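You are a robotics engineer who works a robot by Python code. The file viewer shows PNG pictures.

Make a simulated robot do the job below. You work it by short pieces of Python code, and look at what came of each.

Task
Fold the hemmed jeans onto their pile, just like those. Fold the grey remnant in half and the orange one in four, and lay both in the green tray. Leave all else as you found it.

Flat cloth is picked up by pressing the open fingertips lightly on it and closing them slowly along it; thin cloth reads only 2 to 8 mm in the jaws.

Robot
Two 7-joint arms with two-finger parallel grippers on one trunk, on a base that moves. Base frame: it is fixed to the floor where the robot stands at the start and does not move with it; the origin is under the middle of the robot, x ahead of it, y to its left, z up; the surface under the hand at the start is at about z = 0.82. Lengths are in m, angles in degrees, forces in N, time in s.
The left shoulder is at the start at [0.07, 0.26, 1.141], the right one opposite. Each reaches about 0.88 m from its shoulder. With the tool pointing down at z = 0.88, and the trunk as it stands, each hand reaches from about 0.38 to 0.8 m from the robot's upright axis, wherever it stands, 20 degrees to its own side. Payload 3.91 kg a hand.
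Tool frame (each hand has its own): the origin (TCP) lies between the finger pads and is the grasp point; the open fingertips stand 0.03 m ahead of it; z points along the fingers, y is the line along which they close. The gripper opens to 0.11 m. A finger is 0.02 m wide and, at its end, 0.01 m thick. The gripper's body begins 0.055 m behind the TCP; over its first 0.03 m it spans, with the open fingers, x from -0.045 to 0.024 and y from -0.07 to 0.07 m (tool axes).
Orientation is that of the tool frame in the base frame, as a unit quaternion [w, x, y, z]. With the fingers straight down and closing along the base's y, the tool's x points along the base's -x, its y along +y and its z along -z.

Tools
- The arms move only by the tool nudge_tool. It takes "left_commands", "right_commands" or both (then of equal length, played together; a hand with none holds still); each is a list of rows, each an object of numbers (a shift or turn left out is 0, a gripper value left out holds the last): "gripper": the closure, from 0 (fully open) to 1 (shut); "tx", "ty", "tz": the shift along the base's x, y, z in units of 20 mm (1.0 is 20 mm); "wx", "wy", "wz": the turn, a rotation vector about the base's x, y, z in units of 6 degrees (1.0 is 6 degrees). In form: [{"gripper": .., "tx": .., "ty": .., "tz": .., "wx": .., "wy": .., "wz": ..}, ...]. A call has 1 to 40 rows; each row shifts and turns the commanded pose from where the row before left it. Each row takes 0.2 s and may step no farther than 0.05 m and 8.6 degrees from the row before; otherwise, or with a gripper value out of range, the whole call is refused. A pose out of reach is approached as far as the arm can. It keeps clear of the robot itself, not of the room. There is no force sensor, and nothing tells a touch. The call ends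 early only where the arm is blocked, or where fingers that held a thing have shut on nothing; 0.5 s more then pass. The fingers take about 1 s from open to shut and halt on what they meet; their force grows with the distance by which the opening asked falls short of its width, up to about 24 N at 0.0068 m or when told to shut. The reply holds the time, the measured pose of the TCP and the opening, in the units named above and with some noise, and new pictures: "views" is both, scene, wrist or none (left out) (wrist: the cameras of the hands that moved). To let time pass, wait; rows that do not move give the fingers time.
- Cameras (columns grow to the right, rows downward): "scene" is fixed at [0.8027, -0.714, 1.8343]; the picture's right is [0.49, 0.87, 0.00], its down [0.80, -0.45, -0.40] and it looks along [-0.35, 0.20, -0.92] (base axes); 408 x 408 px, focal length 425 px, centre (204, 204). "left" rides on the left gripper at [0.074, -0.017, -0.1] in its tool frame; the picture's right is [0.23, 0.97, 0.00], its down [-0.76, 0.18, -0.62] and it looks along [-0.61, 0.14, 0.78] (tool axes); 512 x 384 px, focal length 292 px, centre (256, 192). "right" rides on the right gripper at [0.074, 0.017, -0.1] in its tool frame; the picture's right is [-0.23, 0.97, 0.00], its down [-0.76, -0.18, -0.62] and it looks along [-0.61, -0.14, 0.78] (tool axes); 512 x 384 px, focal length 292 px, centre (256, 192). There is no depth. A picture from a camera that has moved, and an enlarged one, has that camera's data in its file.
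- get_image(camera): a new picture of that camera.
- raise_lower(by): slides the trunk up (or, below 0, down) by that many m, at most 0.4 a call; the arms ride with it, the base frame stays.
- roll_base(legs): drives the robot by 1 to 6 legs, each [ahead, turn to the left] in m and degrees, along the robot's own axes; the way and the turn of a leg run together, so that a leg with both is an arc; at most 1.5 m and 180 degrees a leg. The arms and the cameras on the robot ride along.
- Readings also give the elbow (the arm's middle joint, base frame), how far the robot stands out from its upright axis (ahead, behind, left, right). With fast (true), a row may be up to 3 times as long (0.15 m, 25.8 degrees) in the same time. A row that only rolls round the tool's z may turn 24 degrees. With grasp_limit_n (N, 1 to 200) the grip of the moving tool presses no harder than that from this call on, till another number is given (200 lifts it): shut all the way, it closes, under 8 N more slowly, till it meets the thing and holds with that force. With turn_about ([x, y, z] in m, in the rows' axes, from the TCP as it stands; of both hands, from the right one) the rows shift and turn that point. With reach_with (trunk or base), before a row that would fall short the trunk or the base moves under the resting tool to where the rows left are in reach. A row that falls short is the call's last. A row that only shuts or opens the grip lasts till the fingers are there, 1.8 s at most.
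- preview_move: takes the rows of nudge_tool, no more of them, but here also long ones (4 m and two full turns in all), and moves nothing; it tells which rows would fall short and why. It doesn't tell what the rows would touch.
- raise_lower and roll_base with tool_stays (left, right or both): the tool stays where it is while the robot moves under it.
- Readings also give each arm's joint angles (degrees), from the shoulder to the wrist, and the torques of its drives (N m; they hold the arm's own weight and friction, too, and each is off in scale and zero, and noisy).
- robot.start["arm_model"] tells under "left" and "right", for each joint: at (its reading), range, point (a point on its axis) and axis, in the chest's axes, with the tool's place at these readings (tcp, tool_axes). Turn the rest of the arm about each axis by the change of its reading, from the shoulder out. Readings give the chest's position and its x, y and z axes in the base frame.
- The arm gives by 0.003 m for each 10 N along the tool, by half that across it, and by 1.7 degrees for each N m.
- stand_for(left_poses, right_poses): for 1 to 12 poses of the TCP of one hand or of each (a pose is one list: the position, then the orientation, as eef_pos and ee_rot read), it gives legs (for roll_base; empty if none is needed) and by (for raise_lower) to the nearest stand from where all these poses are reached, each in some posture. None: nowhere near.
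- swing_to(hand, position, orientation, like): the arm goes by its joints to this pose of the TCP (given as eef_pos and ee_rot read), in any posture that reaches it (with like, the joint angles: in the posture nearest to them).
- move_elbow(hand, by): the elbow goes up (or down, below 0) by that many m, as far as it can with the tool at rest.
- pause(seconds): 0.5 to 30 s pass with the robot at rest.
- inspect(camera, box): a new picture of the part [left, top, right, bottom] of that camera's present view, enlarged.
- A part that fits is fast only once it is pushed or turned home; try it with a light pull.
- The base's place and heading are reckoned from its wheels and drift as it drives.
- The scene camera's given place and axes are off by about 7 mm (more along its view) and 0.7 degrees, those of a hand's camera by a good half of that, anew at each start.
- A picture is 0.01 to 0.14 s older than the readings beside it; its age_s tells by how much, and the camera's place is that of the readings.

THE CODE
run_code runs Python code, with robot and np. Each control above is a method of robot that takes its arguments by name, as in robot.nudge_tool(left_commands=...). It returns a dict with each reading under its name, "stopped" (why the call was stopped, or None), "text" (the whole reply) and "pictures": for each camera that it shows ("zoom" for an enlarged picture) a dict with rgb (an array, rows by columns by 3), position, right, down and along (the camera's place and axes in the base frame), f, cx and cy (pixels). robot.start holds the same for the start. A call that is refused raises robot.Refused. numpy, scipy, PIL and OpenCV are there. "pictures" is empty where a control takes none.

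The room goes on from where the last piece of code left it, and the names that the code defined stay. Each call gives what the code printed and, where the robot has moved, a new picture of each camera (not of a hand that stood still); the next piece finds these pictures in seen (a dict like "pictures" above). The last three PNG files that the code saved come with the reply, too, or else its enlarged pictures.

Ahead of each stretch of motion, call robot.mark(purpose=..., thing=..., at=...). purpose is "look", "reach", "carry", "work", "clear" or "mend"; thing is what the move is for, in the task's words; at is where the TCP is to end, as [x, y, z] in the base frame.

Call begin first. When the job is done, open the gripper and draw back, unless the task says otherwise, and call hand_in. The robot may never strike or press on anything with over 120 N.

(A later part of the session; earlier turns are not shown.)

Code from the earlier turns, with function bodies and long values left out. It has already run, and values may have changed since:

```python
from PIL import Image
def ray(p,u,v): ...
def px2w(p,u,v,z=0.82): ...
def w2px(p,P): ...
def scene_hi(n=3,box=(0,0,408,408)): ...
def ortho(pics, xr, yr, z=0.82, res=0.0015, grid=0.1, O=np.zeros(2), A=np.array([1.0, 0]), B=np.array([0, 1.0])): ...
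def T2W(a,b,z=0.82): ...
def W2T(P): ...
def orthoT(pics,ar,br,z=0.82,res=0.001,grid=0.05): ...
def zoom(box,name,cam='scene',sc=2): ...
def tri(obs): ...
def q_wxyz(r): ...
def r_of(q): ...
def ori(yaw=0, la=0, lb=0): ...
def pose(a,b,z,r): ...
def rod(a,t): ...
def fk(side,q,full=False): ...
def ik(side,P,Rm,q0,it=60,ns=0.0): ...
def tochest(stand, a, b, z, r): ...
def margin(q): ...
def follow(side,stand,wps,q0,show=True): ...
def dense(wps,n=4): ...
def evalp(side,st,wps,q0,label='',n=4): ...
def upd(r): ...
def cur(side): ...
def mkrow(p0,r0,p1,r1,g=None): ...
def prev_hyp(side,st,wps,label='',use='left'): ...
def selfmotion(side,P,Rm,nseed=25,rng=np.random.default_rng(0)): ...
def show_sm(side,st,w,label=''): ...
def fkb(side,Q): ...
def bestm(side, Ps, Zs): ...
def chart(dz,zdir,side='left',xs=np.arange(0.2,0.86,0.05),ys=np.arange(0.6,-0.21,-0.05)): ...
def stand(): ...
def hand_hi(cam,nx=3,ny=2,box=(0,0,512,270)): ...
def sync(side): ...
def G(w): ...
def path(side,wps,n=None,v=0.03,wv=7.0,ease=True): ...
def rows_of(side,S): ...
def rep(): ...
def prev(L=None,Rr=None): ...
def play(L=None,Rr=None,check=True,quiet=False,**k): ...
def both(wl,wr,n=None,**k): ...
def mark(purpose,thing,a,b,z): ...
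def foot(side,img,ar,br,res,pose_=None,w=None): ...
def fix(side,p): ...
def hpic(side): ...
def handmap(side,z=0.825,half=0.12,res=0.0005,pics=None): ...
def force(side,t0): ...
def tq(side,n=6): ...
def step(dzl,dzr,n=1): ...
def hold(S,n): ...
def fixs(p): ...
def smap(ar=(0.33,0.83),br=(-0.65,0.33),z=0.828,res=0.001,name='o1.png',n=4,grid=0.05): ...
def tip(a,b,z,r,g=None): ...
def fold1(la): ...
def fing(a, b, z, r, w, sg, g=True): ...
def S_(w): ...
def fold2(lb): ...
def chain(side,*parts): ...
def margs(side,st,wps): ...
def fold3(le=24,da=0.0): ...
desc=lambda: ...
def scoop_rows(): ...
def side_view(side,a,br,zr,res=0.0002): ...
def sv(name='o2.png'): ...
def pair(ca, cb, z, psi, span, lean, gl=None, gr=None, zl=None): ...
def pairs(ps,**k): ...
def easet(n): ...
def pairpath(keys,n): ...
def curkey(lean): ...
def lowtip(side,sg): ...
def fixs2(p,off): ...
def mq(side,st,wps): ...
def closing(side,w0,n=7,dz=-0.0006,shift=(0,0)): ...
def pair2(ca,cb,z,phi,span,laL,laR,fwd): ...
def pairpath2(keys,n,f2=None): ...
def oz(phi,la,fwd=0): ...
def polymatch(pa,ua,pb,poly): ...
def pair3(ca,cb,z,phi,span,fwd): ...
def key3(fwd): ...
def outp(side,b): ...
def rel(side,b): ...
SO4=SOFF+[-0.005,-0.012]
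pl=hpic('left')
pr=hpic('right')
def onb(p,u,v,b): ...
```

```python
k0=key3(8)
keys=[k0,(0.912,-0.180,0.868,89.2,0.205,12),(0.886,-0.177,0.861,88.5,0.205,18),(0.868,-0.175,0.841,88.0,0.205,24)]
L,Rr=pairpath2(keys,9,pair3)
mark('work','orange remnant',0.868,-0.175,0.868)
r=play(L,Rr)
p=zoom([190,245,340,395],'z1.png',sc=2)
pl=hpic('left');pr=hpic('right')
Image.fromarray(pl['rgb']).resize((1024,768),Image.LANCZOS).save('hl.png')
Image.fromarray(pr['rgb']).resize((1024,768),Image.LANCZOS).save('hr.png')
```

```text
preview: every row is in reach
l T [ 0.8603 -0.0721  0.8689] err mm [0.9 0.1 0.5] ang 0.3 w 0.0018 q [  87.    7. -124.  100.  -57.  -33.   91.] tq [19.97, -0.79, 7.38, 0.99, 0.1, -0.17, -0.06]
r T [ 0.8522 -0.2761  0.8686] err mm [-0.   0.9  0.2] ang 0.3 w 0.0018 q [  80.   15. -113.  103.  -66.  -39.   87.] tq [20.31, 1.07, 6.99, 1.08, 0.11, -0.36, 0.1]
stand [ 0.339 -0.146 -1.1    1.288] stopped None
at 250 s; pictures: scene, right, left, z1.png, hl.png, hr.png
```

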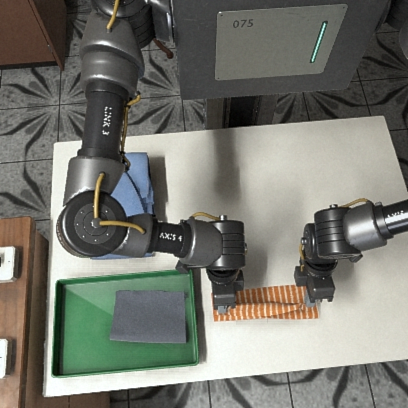

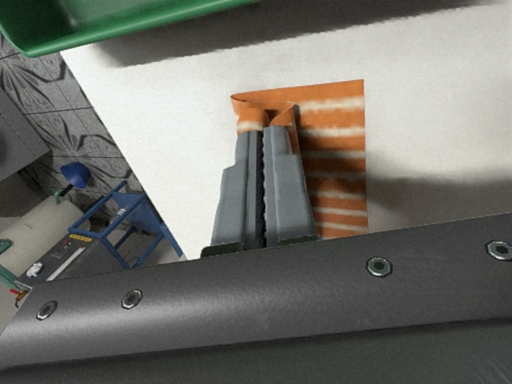

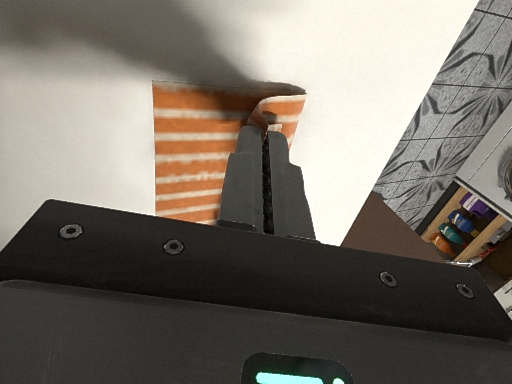

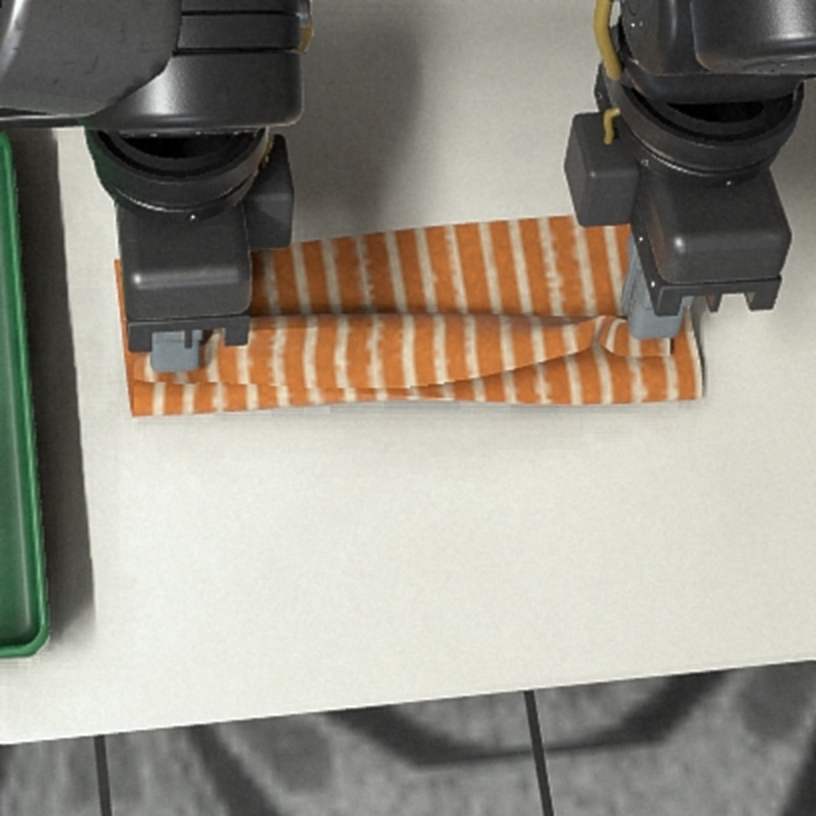

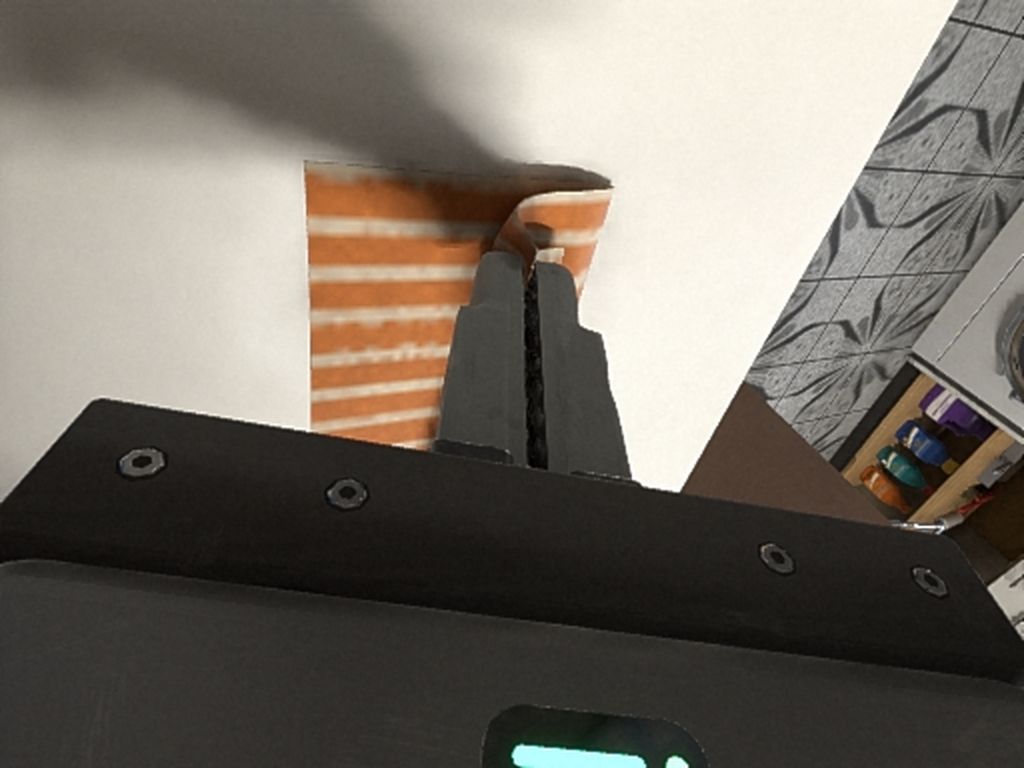

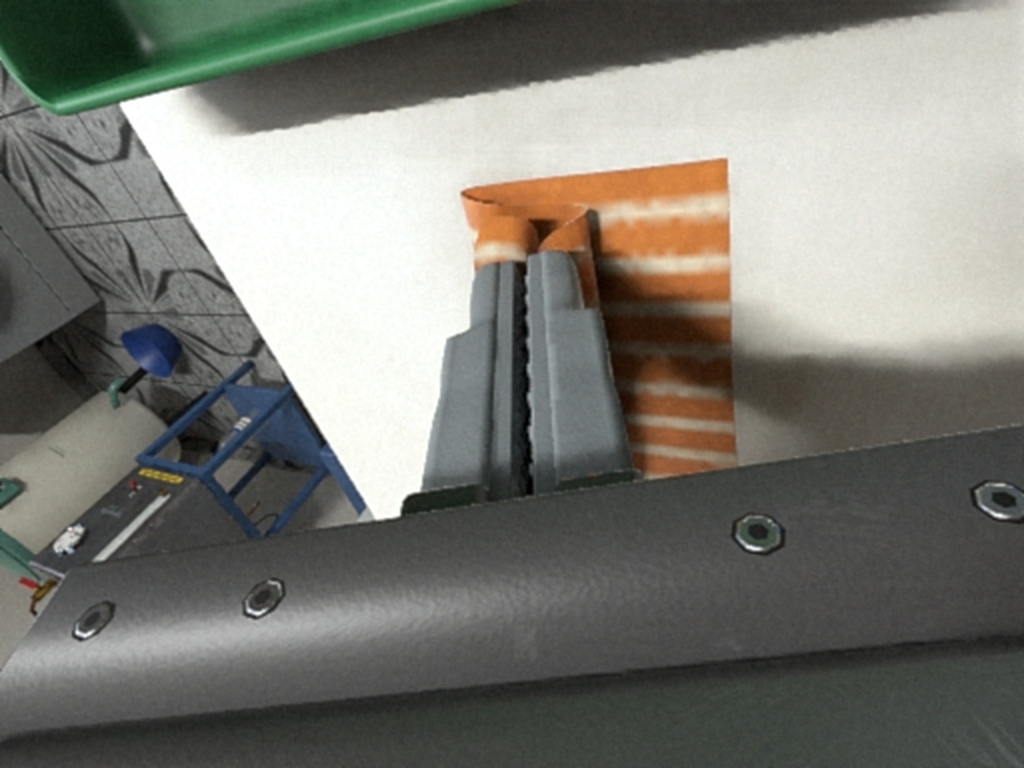

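```python
for nm,uv,z in [('corner',(305,160),0.822),('edge',(310,430),0.822),('side',(480,170),0.822),('fold',(612,187),0.825),('fold2',(580,290),0.825),('top',(560,192),0.828),('curl',(520,203),0.83),('curl2',(495,245),0.83),('flap',(563,248),0.839)]:
    print('L',nm,np.round(W2T(px2w(pl,uv[0]/2,uv[1]/2,z)),4))
for nm,uv,z in [('corner',(727,158),0.822),('edge',(736,465),0.822),('side',(550,177),0.822),('fold',(461,193),0.825),('top',(510,206),0.828),('curl',(588,208),0.83),('curl2',(598,305),0.83),('flap',(478,222),0.837),('flap2',(530,218),0.837)]:
    print('R',nm,np.round(W2T(px2w(pr,uv[0]/2,uv[1]/2,z)),4))
zoom([205,275,265,335],'z1.png',sc=2);zoom([275,270,335,330],'z2.png',sc=2)
```

```text
L corner [ 0.8235 -0.0473  0.822 ]
L edge [ 0.8227 -0.1289  0.822 ]
L side [ 0.8645 -0.048   0.822 ]
L fold [ 0.9026 -0.0501  0.825 ]
L fold2 [ 0.9024 -0.0826  0.825 ]
L top [ 0.8848 -0.0506  0.828 ]
L curl [ 0.8729 -0.0528  0.83  ]
L curl2 [ 0.8683 -0.0641  0.83  ]
L flap [ 0.8827 -0.0604  0.839 ]
R corner [ 0.8185 -0.298   0.822 ]
R edge [ 0.8198 -0.1999  0.822 ]
R side [ 0.8607 -0.2983  0.822 ]
R fold [ 0.886  -0.2978  0.825 ]
R top [ 0.8707 -0.2942  0.828 ]
R curl [ 0.849  -0.2928  0.83  ]
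R curl2 [ 0.8515 -0.2654  0.83  ]
R flap [ 0.8756 -0.2946  0.837 ]
R flap2 [ 0.8611 -0.2945  0.837 ]
at 250 s; pictures: z1.png, z2.png
```

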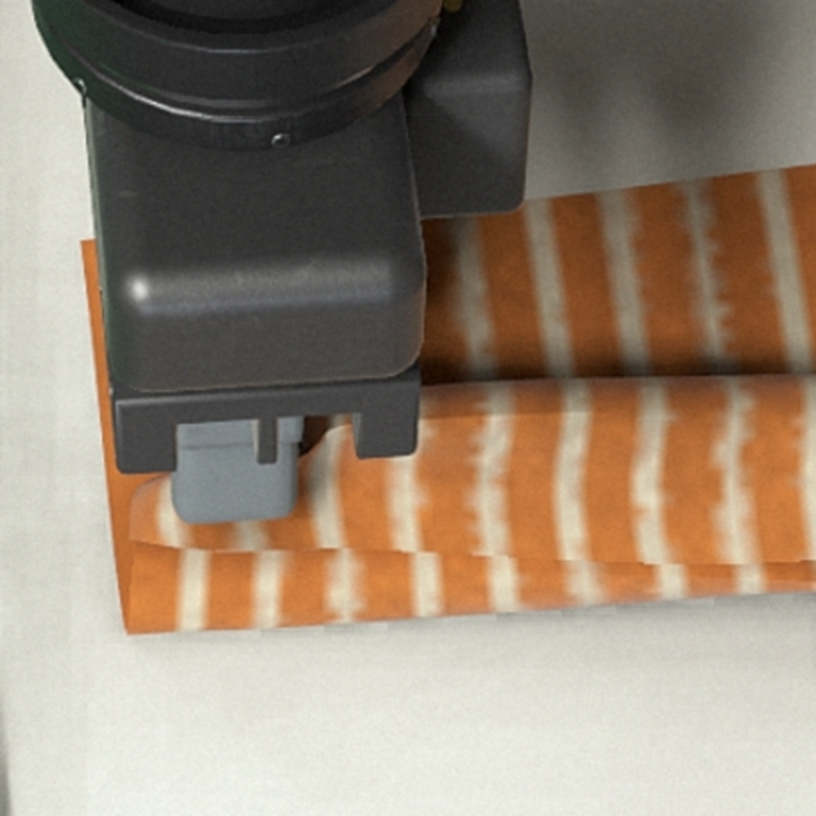

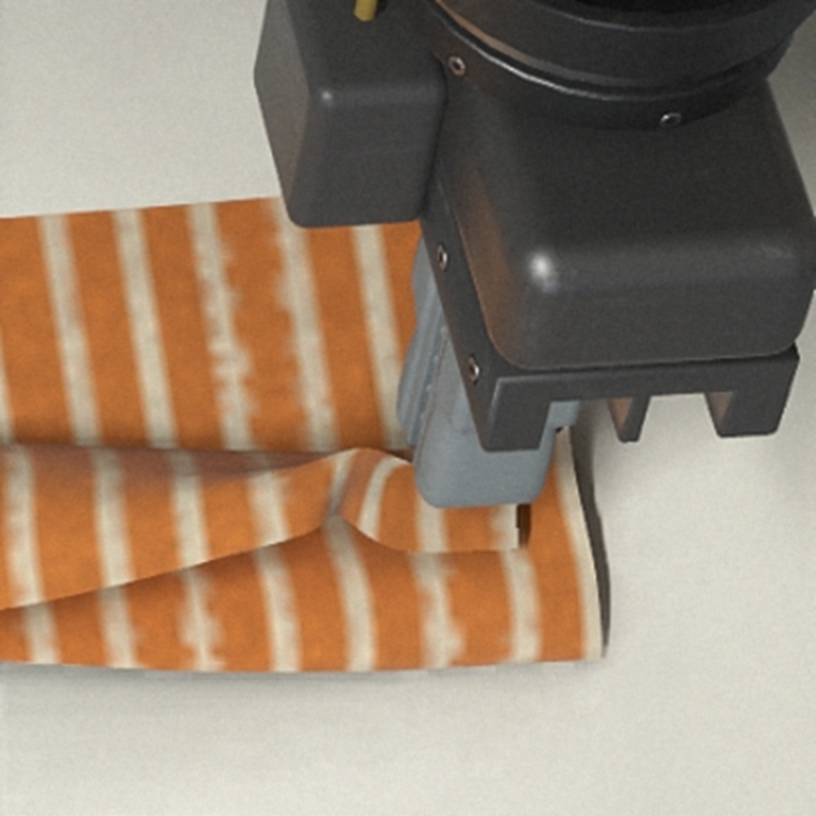

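```python
k0=key3(24)
keys=[k0,(0.868,-0.175,0.88,88.5,0.205,16),(0.85,-0.175,0.93,89.5,0.205,8),(0.83,-0.175,0.975,90,0.205,3)]
L,Rr=pairpath2(keys,10,pair3)
mark('mend','orange remnant',0.83,-0.175,1.005)
r=play(L,Rr)
p=zoom([190,220,340,370],'z1.png',sc=2)
pl=hpic('left');pr=hpic('right')
Image.fromarray(pl['rgb']).resize((1024,768),Image.LANCZOS).save('hl.png')
Image.fromarray(pr['rgb']).resize((1024,768),Image.LANCZOS).save('hr.png')
```

```text
preview: every row is in reach
l T [ 0.8287 -0.0714  1.0052] err mm [0.3 1.1 0.2] ang 0.2 w 0.0018 q [ 102.   10. -112.  106.  -68.    3.   95.] tq [20.01, -0.22, 8.07, -0.69, -0.05, 0.2, 0.02]
r T [ 0.8282 -0.2759  1.0056] err mm [-0.2  1.6  0.6] ang 0.3 w 0.0018 q [ 102.   16. -113.  108.  -68.    2.   90.] tq [20.92, 1.15, 7.05, -1.41, -0.19, 0.04, 0.07]
stand [ 0.339 -0.146 -1.1    1.29 ] stopped None
at 253 s; pictures: scene, right, left, z1.png, hl.png, hr.png
```

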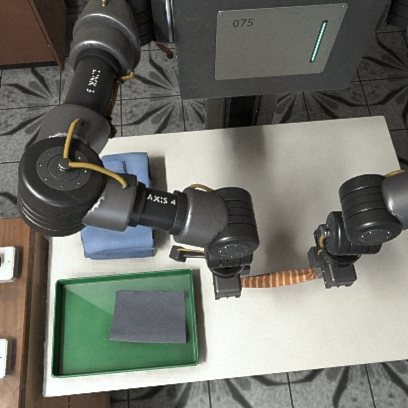

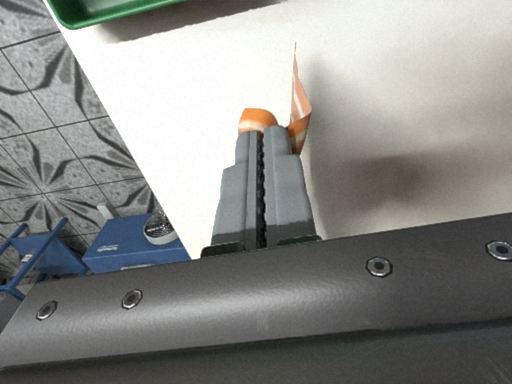

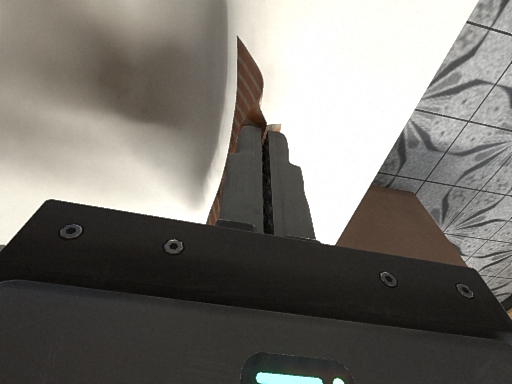

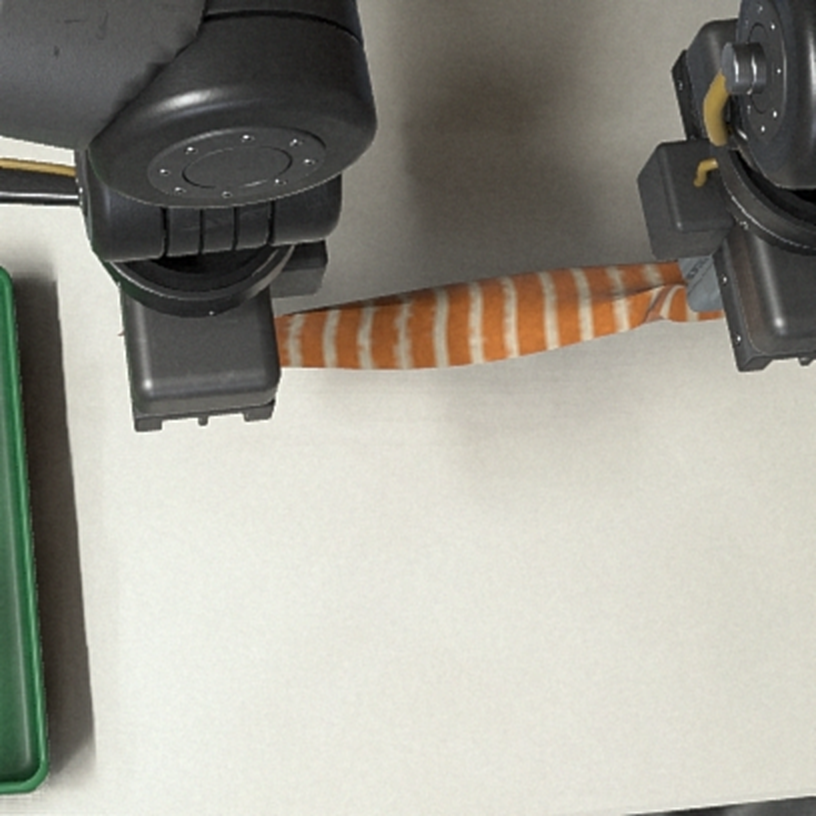

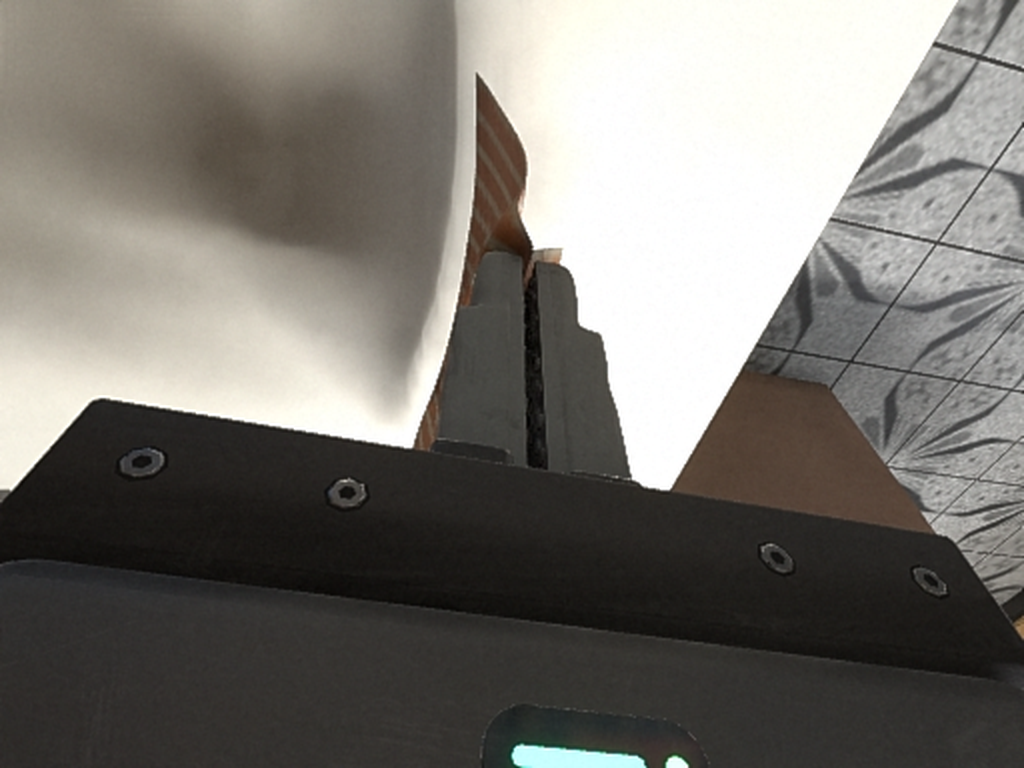

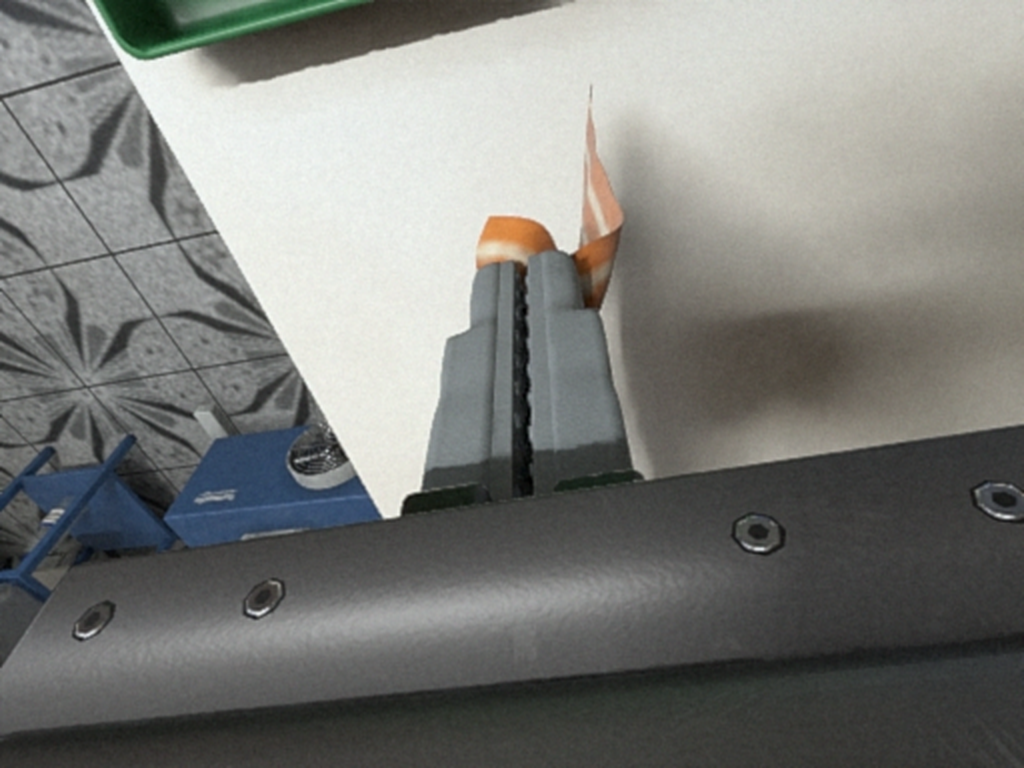

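```python
ps=fixs2(p,SO4)
print(p['rgb'].shape)
s=p['rgb'].shape[0]/816
try:
    print(tri([(pr,591/2,85/2),(ps,119*s,334*s)]))
except Exception as e: print(e)
for z in (0.825,0.835,0.845,0.855):
    print(z,np.round(W2T(px2w(pl,477/2,72/2,z)),4),np.round(W2T(px2w(pr,591/2,85/2,z)),4),np.round(W2T(px2w(ps,119*s,334*s,z)),4), np.round(W2T(px2w(pl,415/2,447/2,z)),4))
```

```text
(408, 408, 3)
(array([ 0.61159897, -0.60175596,  0.87547006]), [array([1.4, 1.3]), array([-1.1,  1.2])])
0.825 [ 0.8157 -0.052   0.825 ] [ 0.805  -0.2866  0.825 ] [ 0.7923 -0.2937  0.825 ] [ 0.8173 -0.2825  0.825 ]
0.835 [ 0.8153 -0.0501  0.835 ] [ 0.8052 -0.2888  0.835 ] [ 0.7947 -0.2941  0.835 ] [ 0.8168 -0.2724  0.835 ]
0.845 [ 0.815  -0.0482  0.845 ] [ 0.8054 -0.291   0.845 ] [ 0.797  -0.2945  0.845 ] [ 0.8164 -0.2622  0.845 ]
0.855 [ 0.8146 -0.0463  0.855 ] [ 0.8056 -0.2933  0.855 ] [ 0.7993 -0.2949  0.855 ] [ 0.8159 -0.2521  0.855 ]
at 253 s; pictures: none, as the robot has not moved
```

```python
k0=key3(3)
keys=[k0,(0.818,-0.175,0.957,90,0.205,2),(0.765,-0.175,0.932,90,0.205,0),(0.725,-0.175,0.887,90,0.205,0),(0.716,-0.175,0.853,90,0.205,0)]
L,Rr=pairpath2(keys,14,pair3)
mark('work','orange remnant',0.716,-0.175,0.883)
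r=play(L,Rr)
p=zoom([190,205,340,355],'z1.png',sc=2)
pl=hpic('left');pr=hpic('right')
Image.fromarray(pl['rgb']).resize((1024,768),Image.LANCZOS).save('hl.png')
Image.fromarray(pr['rgb']).resize((1024,768),Image.LANCZOS).save('hr.png')
```

```text
preview: every row is in reach
l T [ 0.7168 -0.0718  0.8829] err mm [ 0.8  0.7 -0.1] ang 0.3 w 0.0018 q [  86.    7. -119.  116.  -65.  -15.  107.] tq [18.98, -1.04, 7.3, 2.49, -0.08, 0.13, 0.09]
r T [ 0.716  -0.2767  0.8833] err mm [-0.   0.8  0.3] ang 0.4 w 0.0018 q [  86.   14. -119.  119.  -65.  -17.  102.] tq [18.48, 1.47, 6.05, 1.55, -0.06, -0.01, 0.08]
stand [ 0.339 -0.146 -1.1    1.29 ] stopped None
at 256 s; pictures: scene, right, left, z1.png, hl.png, hr.png
```

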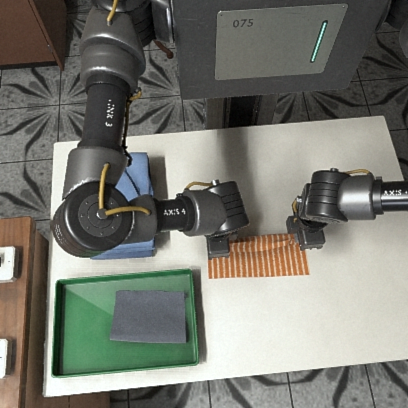

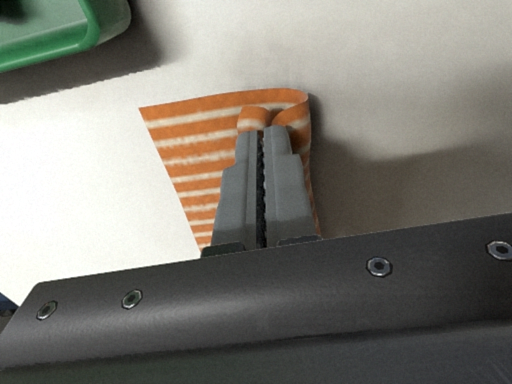

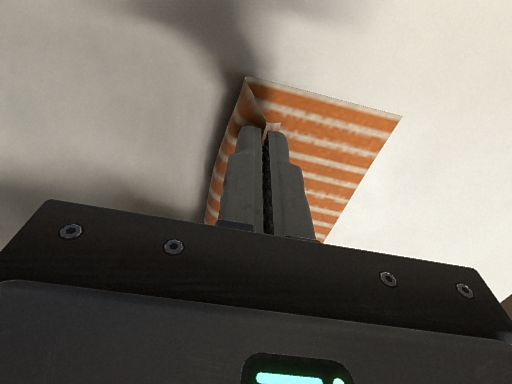

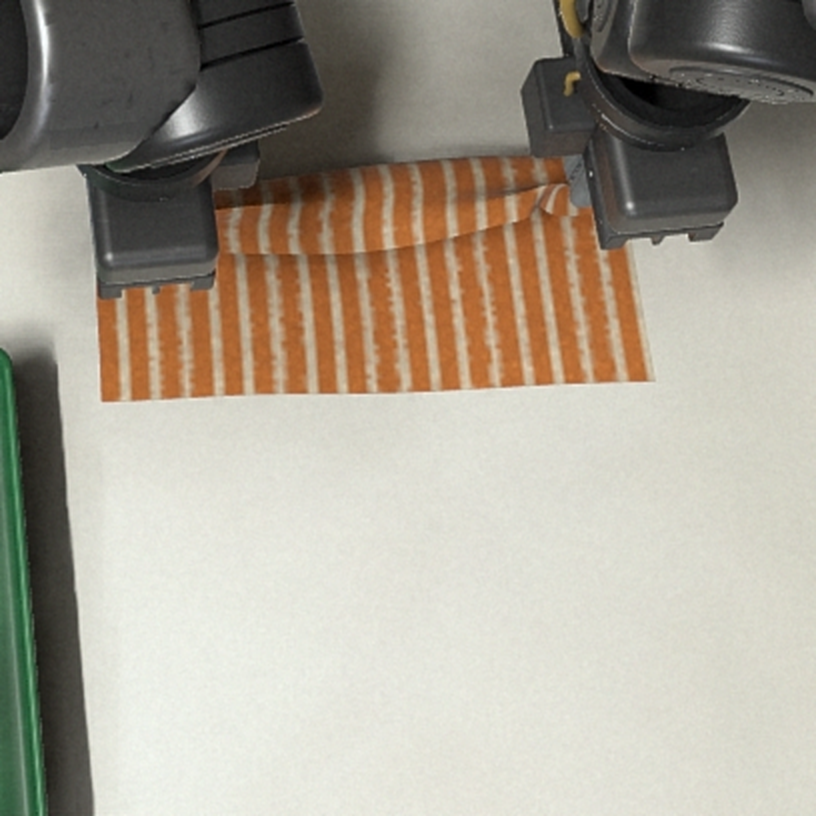

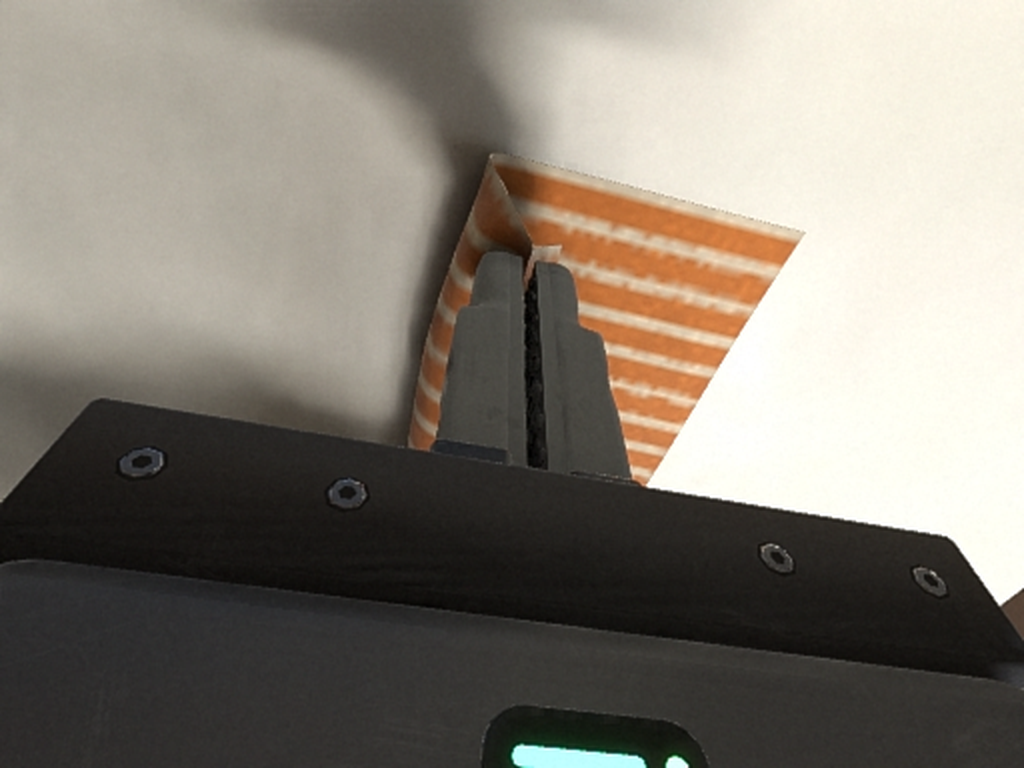

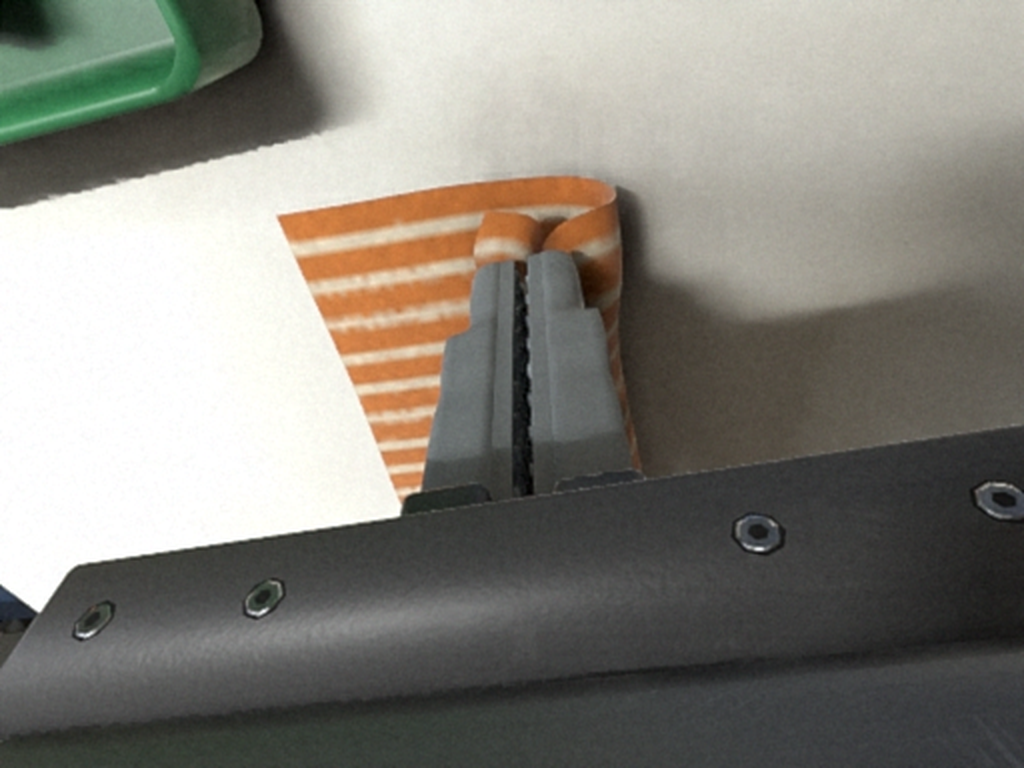

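```python
for nm,uv,z in [('corner',(805,233),0.822),('edge',(735,340),0.822),('edge',(648,485),0.822),('side',(650,193),0.822),('fold',(491,153),0.826),('fold2',(408,445),0.835),('flap',(561,247),0.850),('flap',(533,246),0.850)]:
    print('L',nm,np.round(W2T(px2w(pl,uv[0]/2,uv[1]/2,z)),4))
for nm,uv,z in [('corner',(277,215),0.822),('edge',(400,497),0.822),('side',(450,187),0.822),('fold',(616,192),0.835),('flap',(484,212),0.848),('flap2',(540,222),0.85)]:
    print('R',nm,np.round(W2T(px2w(pr,uv[0]/2,uv[1]/2,z)),4))
ps=fixs2(p,SO4)
for uv in [(103,402),(655,381),(380,392),(380,166)]:
    print(np.round(W2T(px2w(ps,uv[0]/2,uv[1]/2,0.822)),4))
print(np.round(W2T(px2w(ps,350/2,253/2,0.848)),4))
```

```text
L corner [ 0.7976 -0.0496  0.822 ]
L edge [ 0.7947 -0.0889  0.822 ]
L edge [ 0.7924 -0.1626  0.822 ]
L side [ 0.7489 -0.0486  0.822 ]
L fold [ 0.7031 -0.0467  0.826 ]
L fold2 [ 0.6944 -0.1487  0.835 ]
L flap [ 0.7236 -0.0576  0.85  ]
L flap [ 0.7168 -0.0589  0.85  ]
R corner [ 0.7846 -0.3007  0.822 ]
R edge [ 0.7931 -0.1763  0.822 ]
R side [ 0.7337 -0.2968  0.822 ]
R fold [ 0.6898 -0.2898  0.835 ]
R flap [ 0.7226 -0.2976  0.848 ]
R flap2 [ 0.7099 -0.2928  0.85  ]
[ 0.7849 -0.3     0.822 ]
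[ 0.798  -0.0543  0.822 ]
[ 0.7917 -0.177   0.822 ]
[ 0.6864 -0.1617  0.822 ]
[ 0.7345 -0.1853  0.848 ]
at 256 s; pictures: none, as the robot has not moved
```

```python
k0=key3(0)
keys=[k0,(0.735,-0.173,0.850,88.5,0.205,1),(0.7525,-0.1703,0.830,87,0.205,2)]
L,Rr=pairpath2(keys,7,pair3)
mark('work','orange remnant',0.7515,-0.1703,0.86)
r=play(L,Rr)
p=zoom([190,205,340,355],'z1.png',sc=2)
pl=hpic('left');pr=hpic('right')
Image.fromarray(pl['rgb']).resize((1024,768),Image.LANCZOS).save('hl.png')
Image.fromarray(pr['rgb']).resize((1024,768),Image.LANCZOS).save('hr.png')
```

```text
preview: every row is in reach
l T [ 0.7568 -0.0665  0.86  ] err mm [0.  1.3 0. ] ang 0.2 w 0.0018 q [  85.    8. -120.  107.  -62.  -16.   95.] tq [19.18, -0.99, 7.49, 1.44, -0.16, 0.11, 0.06]
r T [ 0.746  -0.2715  0.8603] err mm [-0.1  1.1  0.3] ang 0.2 w 0.0018 q [  84.   13. -120.  111.  -63.  -18.   98.] tq [19.49, 1.19, 6.03, 1.17, -0.15, 0.12, 0.12]
stand [ 0.339 -0.146 -1.1    1.29 ] stopped None
at 258 s; pictures: scene, right, left, z1.png, hl.png, hr.png
```

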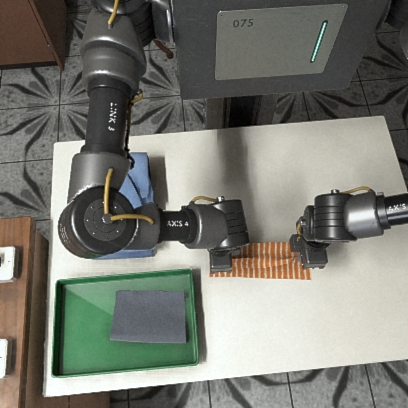

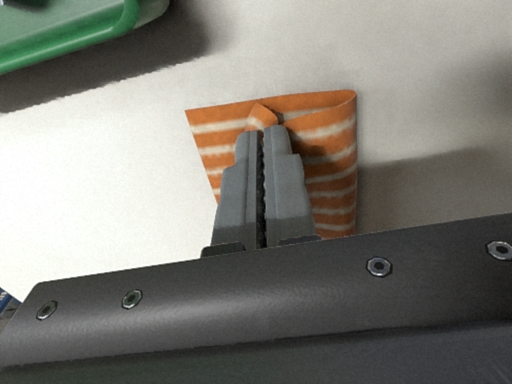

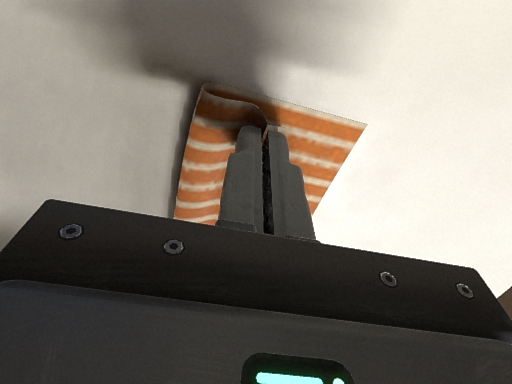

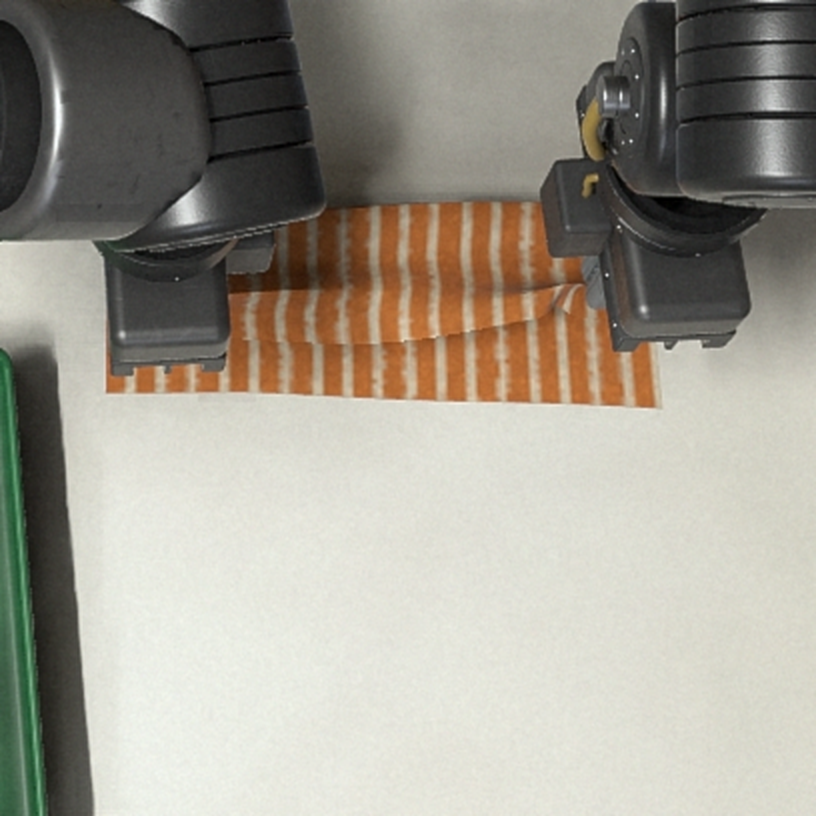

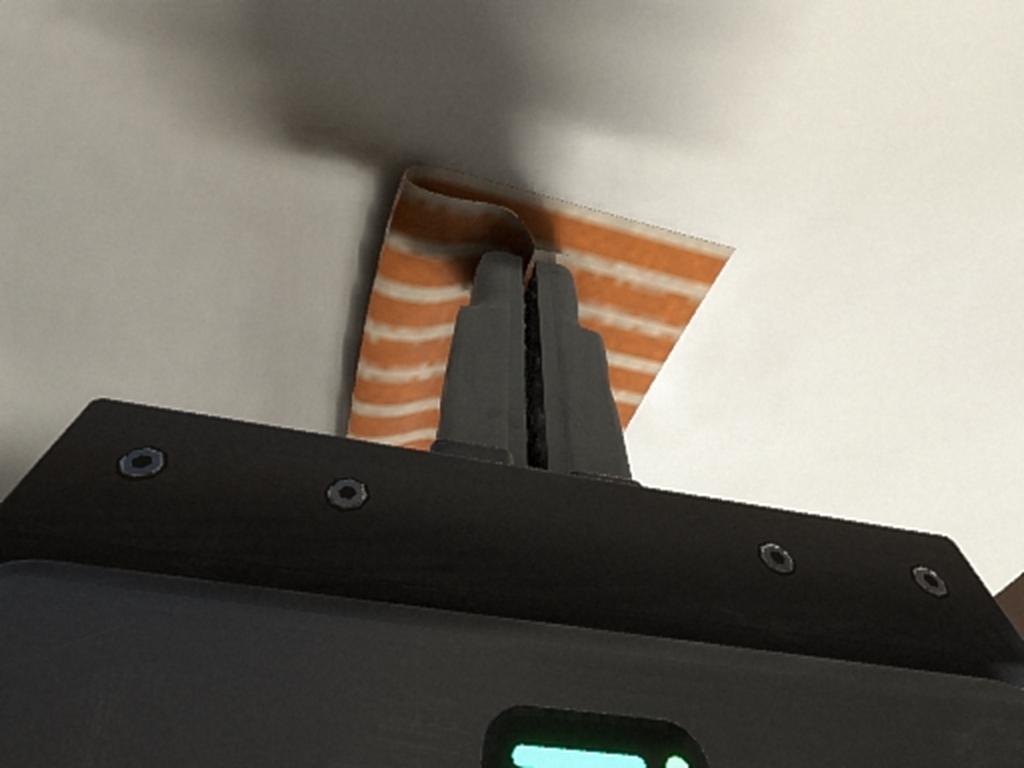

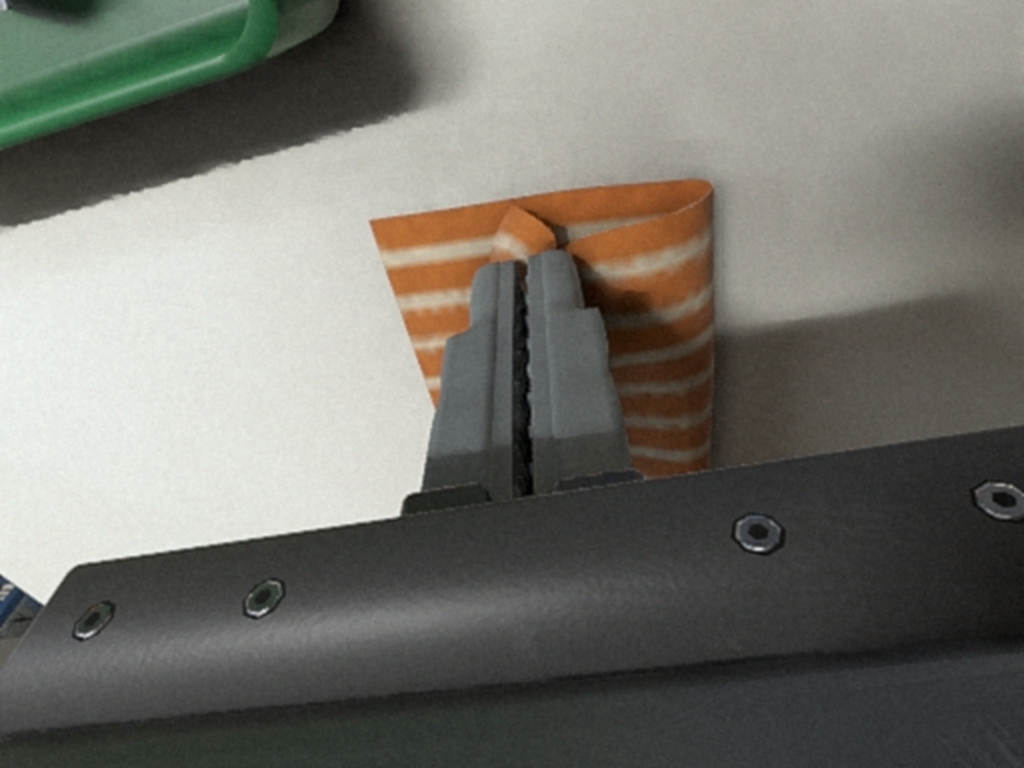

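```python
for nm,uv,z in [('corner',(736,250),0.822),('edge',(626,428),0.822),('side',(560,203),0.822),('fold',(405,170),0.826),('fold2',(348,435),0.826),('top',(460,200),0.828),('top',(515,214),0.826),('flap',(557,251),0.828)]:
    print('L',nm,np.round(W2T(px2w(pl,uv[0]/2,uv[1]/2,z)),4))
for nm,uv,z in [('corner',(370,220),0.822),('edge',(435,405),0.822),('side',(560,192),0.822),('fold',(713,187),0.826),('fold2',(709,468),0.826),('top',(650,220),0.83),('top',(570,241),0.828),('flap',(514,206),0.826)]:
    print('R',nm,np.round(W2T(px2w(pr,uv[0]/2,uv[1]/2,z)),4))
ps=fixs2(p,SO4)
for uv,z in [((106,392),.822),((661,408),.822),((380,398),.822),((380,205),.826),((520,202),.826),((350,344),.826),((350,290),.835)]:
    print(uv,np.round(W2T(px2w(ps,uv[0]/2,uv[1]/2,z)),4))
zoom([225,235,315,290],'z1.png',sc=3)
```

```text
L corner [ 0.8121 -0.0486  0.822 ]
L edge [ 0.8026 -0.1141  0.822 ]
L side [ 0.7639 -0.0439  0.822 ]
L fold [ 0.7267 -0.0407  0.826 ]
L fold2 [ 0.7145 -0.1263  0.826 ]
L top [ 0.7397 -0.0448  0.828 ]
L top [ 0.7531 -0.0469  0.826 ]
L flap [ 0.7648 -0.0537  0.828 ]
R corner [ 0.7815 -0.2973  0.822 ]
R edge [ 0.7876 -0.2354  0.822 ]
R side [ 0.7341 -0.2917  0.822 ]
R fold [ 0.6997 -0.285   0.826 ]
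R fold2 [ 0.7075 -0.19    0.826 ]
R top [ 0.715  -0.2827  0.83  ]
R top [ 0.7341 -0.2815  0.828 ]
R flap [ 0.7451 -0.2928  0.826 ]
(106, 392) [ 0.7805 -0.2983  0.822 ]
(661, 408) [ 0.8103 -0.054   0.822 ]
(380, 398) [ 0.7944 -0.1774  0.822 ]
(380, 205) [ 0.7065 -0.1651  0.826 ]
(520, 202) [ 0.711 -0.101  0.826]
(350, 344) [ 0.7698 -0.1878  0.826 ]
(350, 290) [ 0.7477 -0.1857  0.835 ]
at 258 s; pictures: z1.png
```

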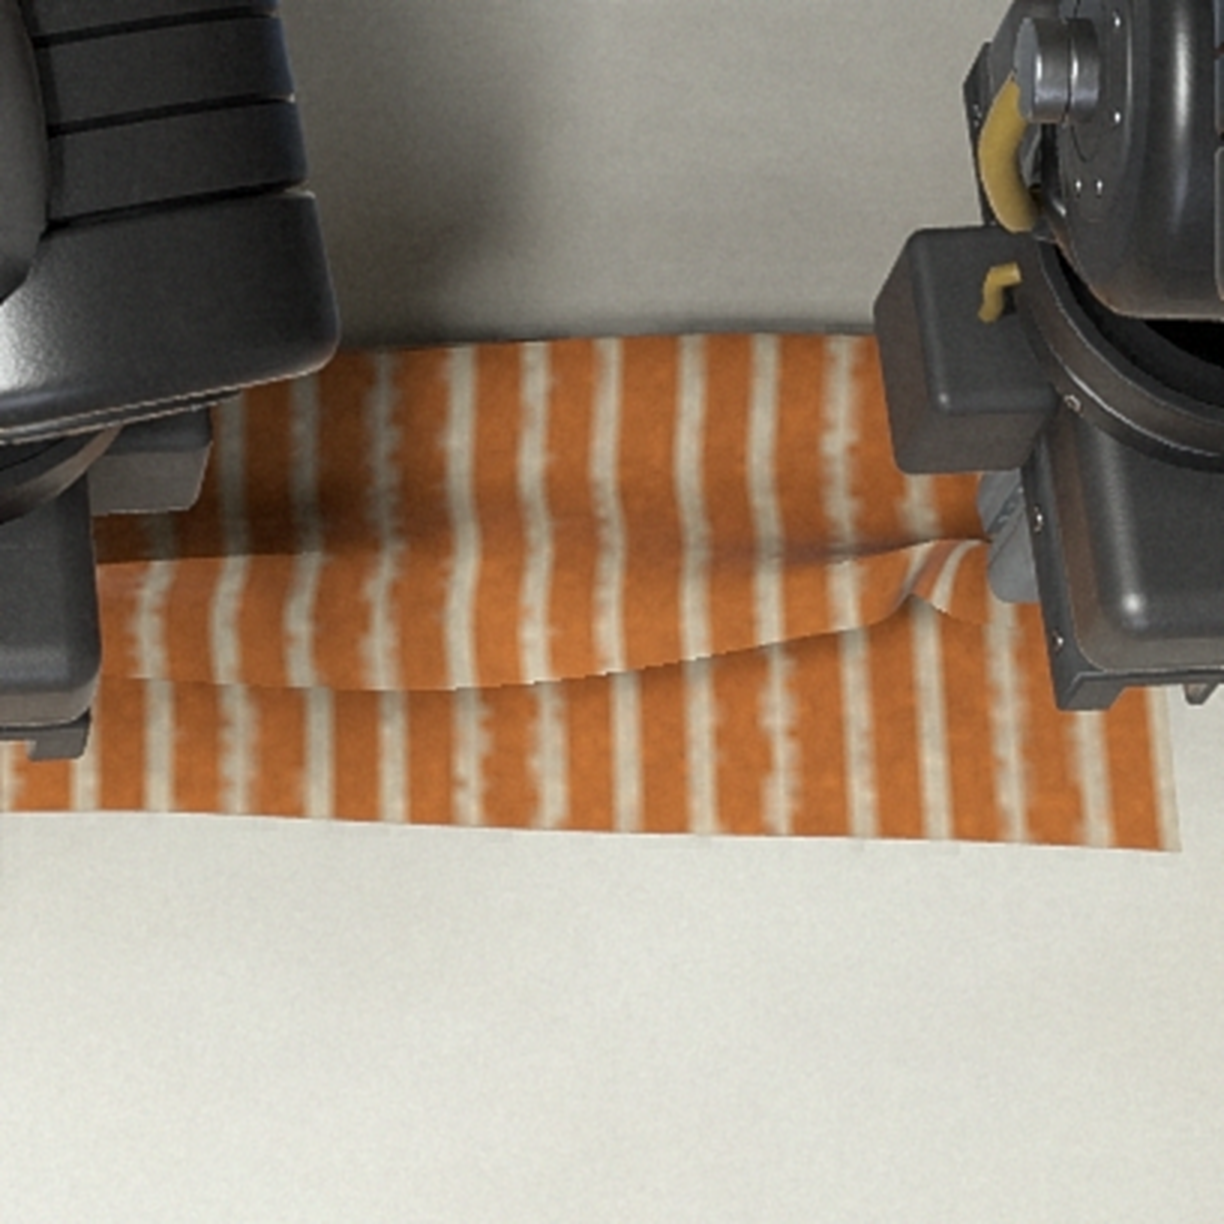

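```python
k0=key3(2)
L,Rr=pairpath2([k0,(0.755,-0.1708,0.8215,86.5,0.205,0.5)],3,pair3)
u=T2W(np.cos(np.radians(-3.5)),np.sin(np.radians(-3.5)),0)-T2W(0,0,0)
def spread(S,w,n=8):
    p_,r_,g_=S[-1];out=list(S)+[S[-1]]
    for k in range(n):
        wk=0.002+(w-0.002)*(k+1)/n
        out.append((p_+u*(wk-0.002)/2,r_,G(wk)))
    return hold(out,1)
L=spread(L,0.044);Rr=spread(Rr,0.032)
mark('work','orange remnant',0.772,-0.172,0.8515)
r=play(L,Rr)
p=zoom([190,205,340,355],'z1.png',sc=2)
pl=hpic('left');pr=hpic('right')
Image.fromarray(pl['rgb']).resize((1024,768),Image.LANCZOS).save('hl.png')
Image.fromarray(pr['rgb']).resize((1024,768),Image.LANCZOS).save('hr.png')
```

```text
preview: every row is in reach
l T [ 0.7822 -0.069   0.8523] err mm [0.2 0.7 0.8] ang 0.3 w 0.0439 q [  85.    8. -121.  100.  -60.  -11.   88.] tq [19.52, -1.58, 7.5, 1.19, 0.09, -0.07, 0.04]
r T [ 0.7634 -0.2726  0.852 ] err mm [-0.   1.4  0.5] ang 0.3 w 0.0325 q [  84.   13. -120.  106.  -61.  -14.   93.] tq [19.87, 1.21, 6.4, 1.3, -0.02, -0.03, 0.23]
stand [ 0.339 -0.146 -1.1    1.289] stopped None
at 261 s; pictures: scene, right, left, z1.png, hl.png, hr.png
```

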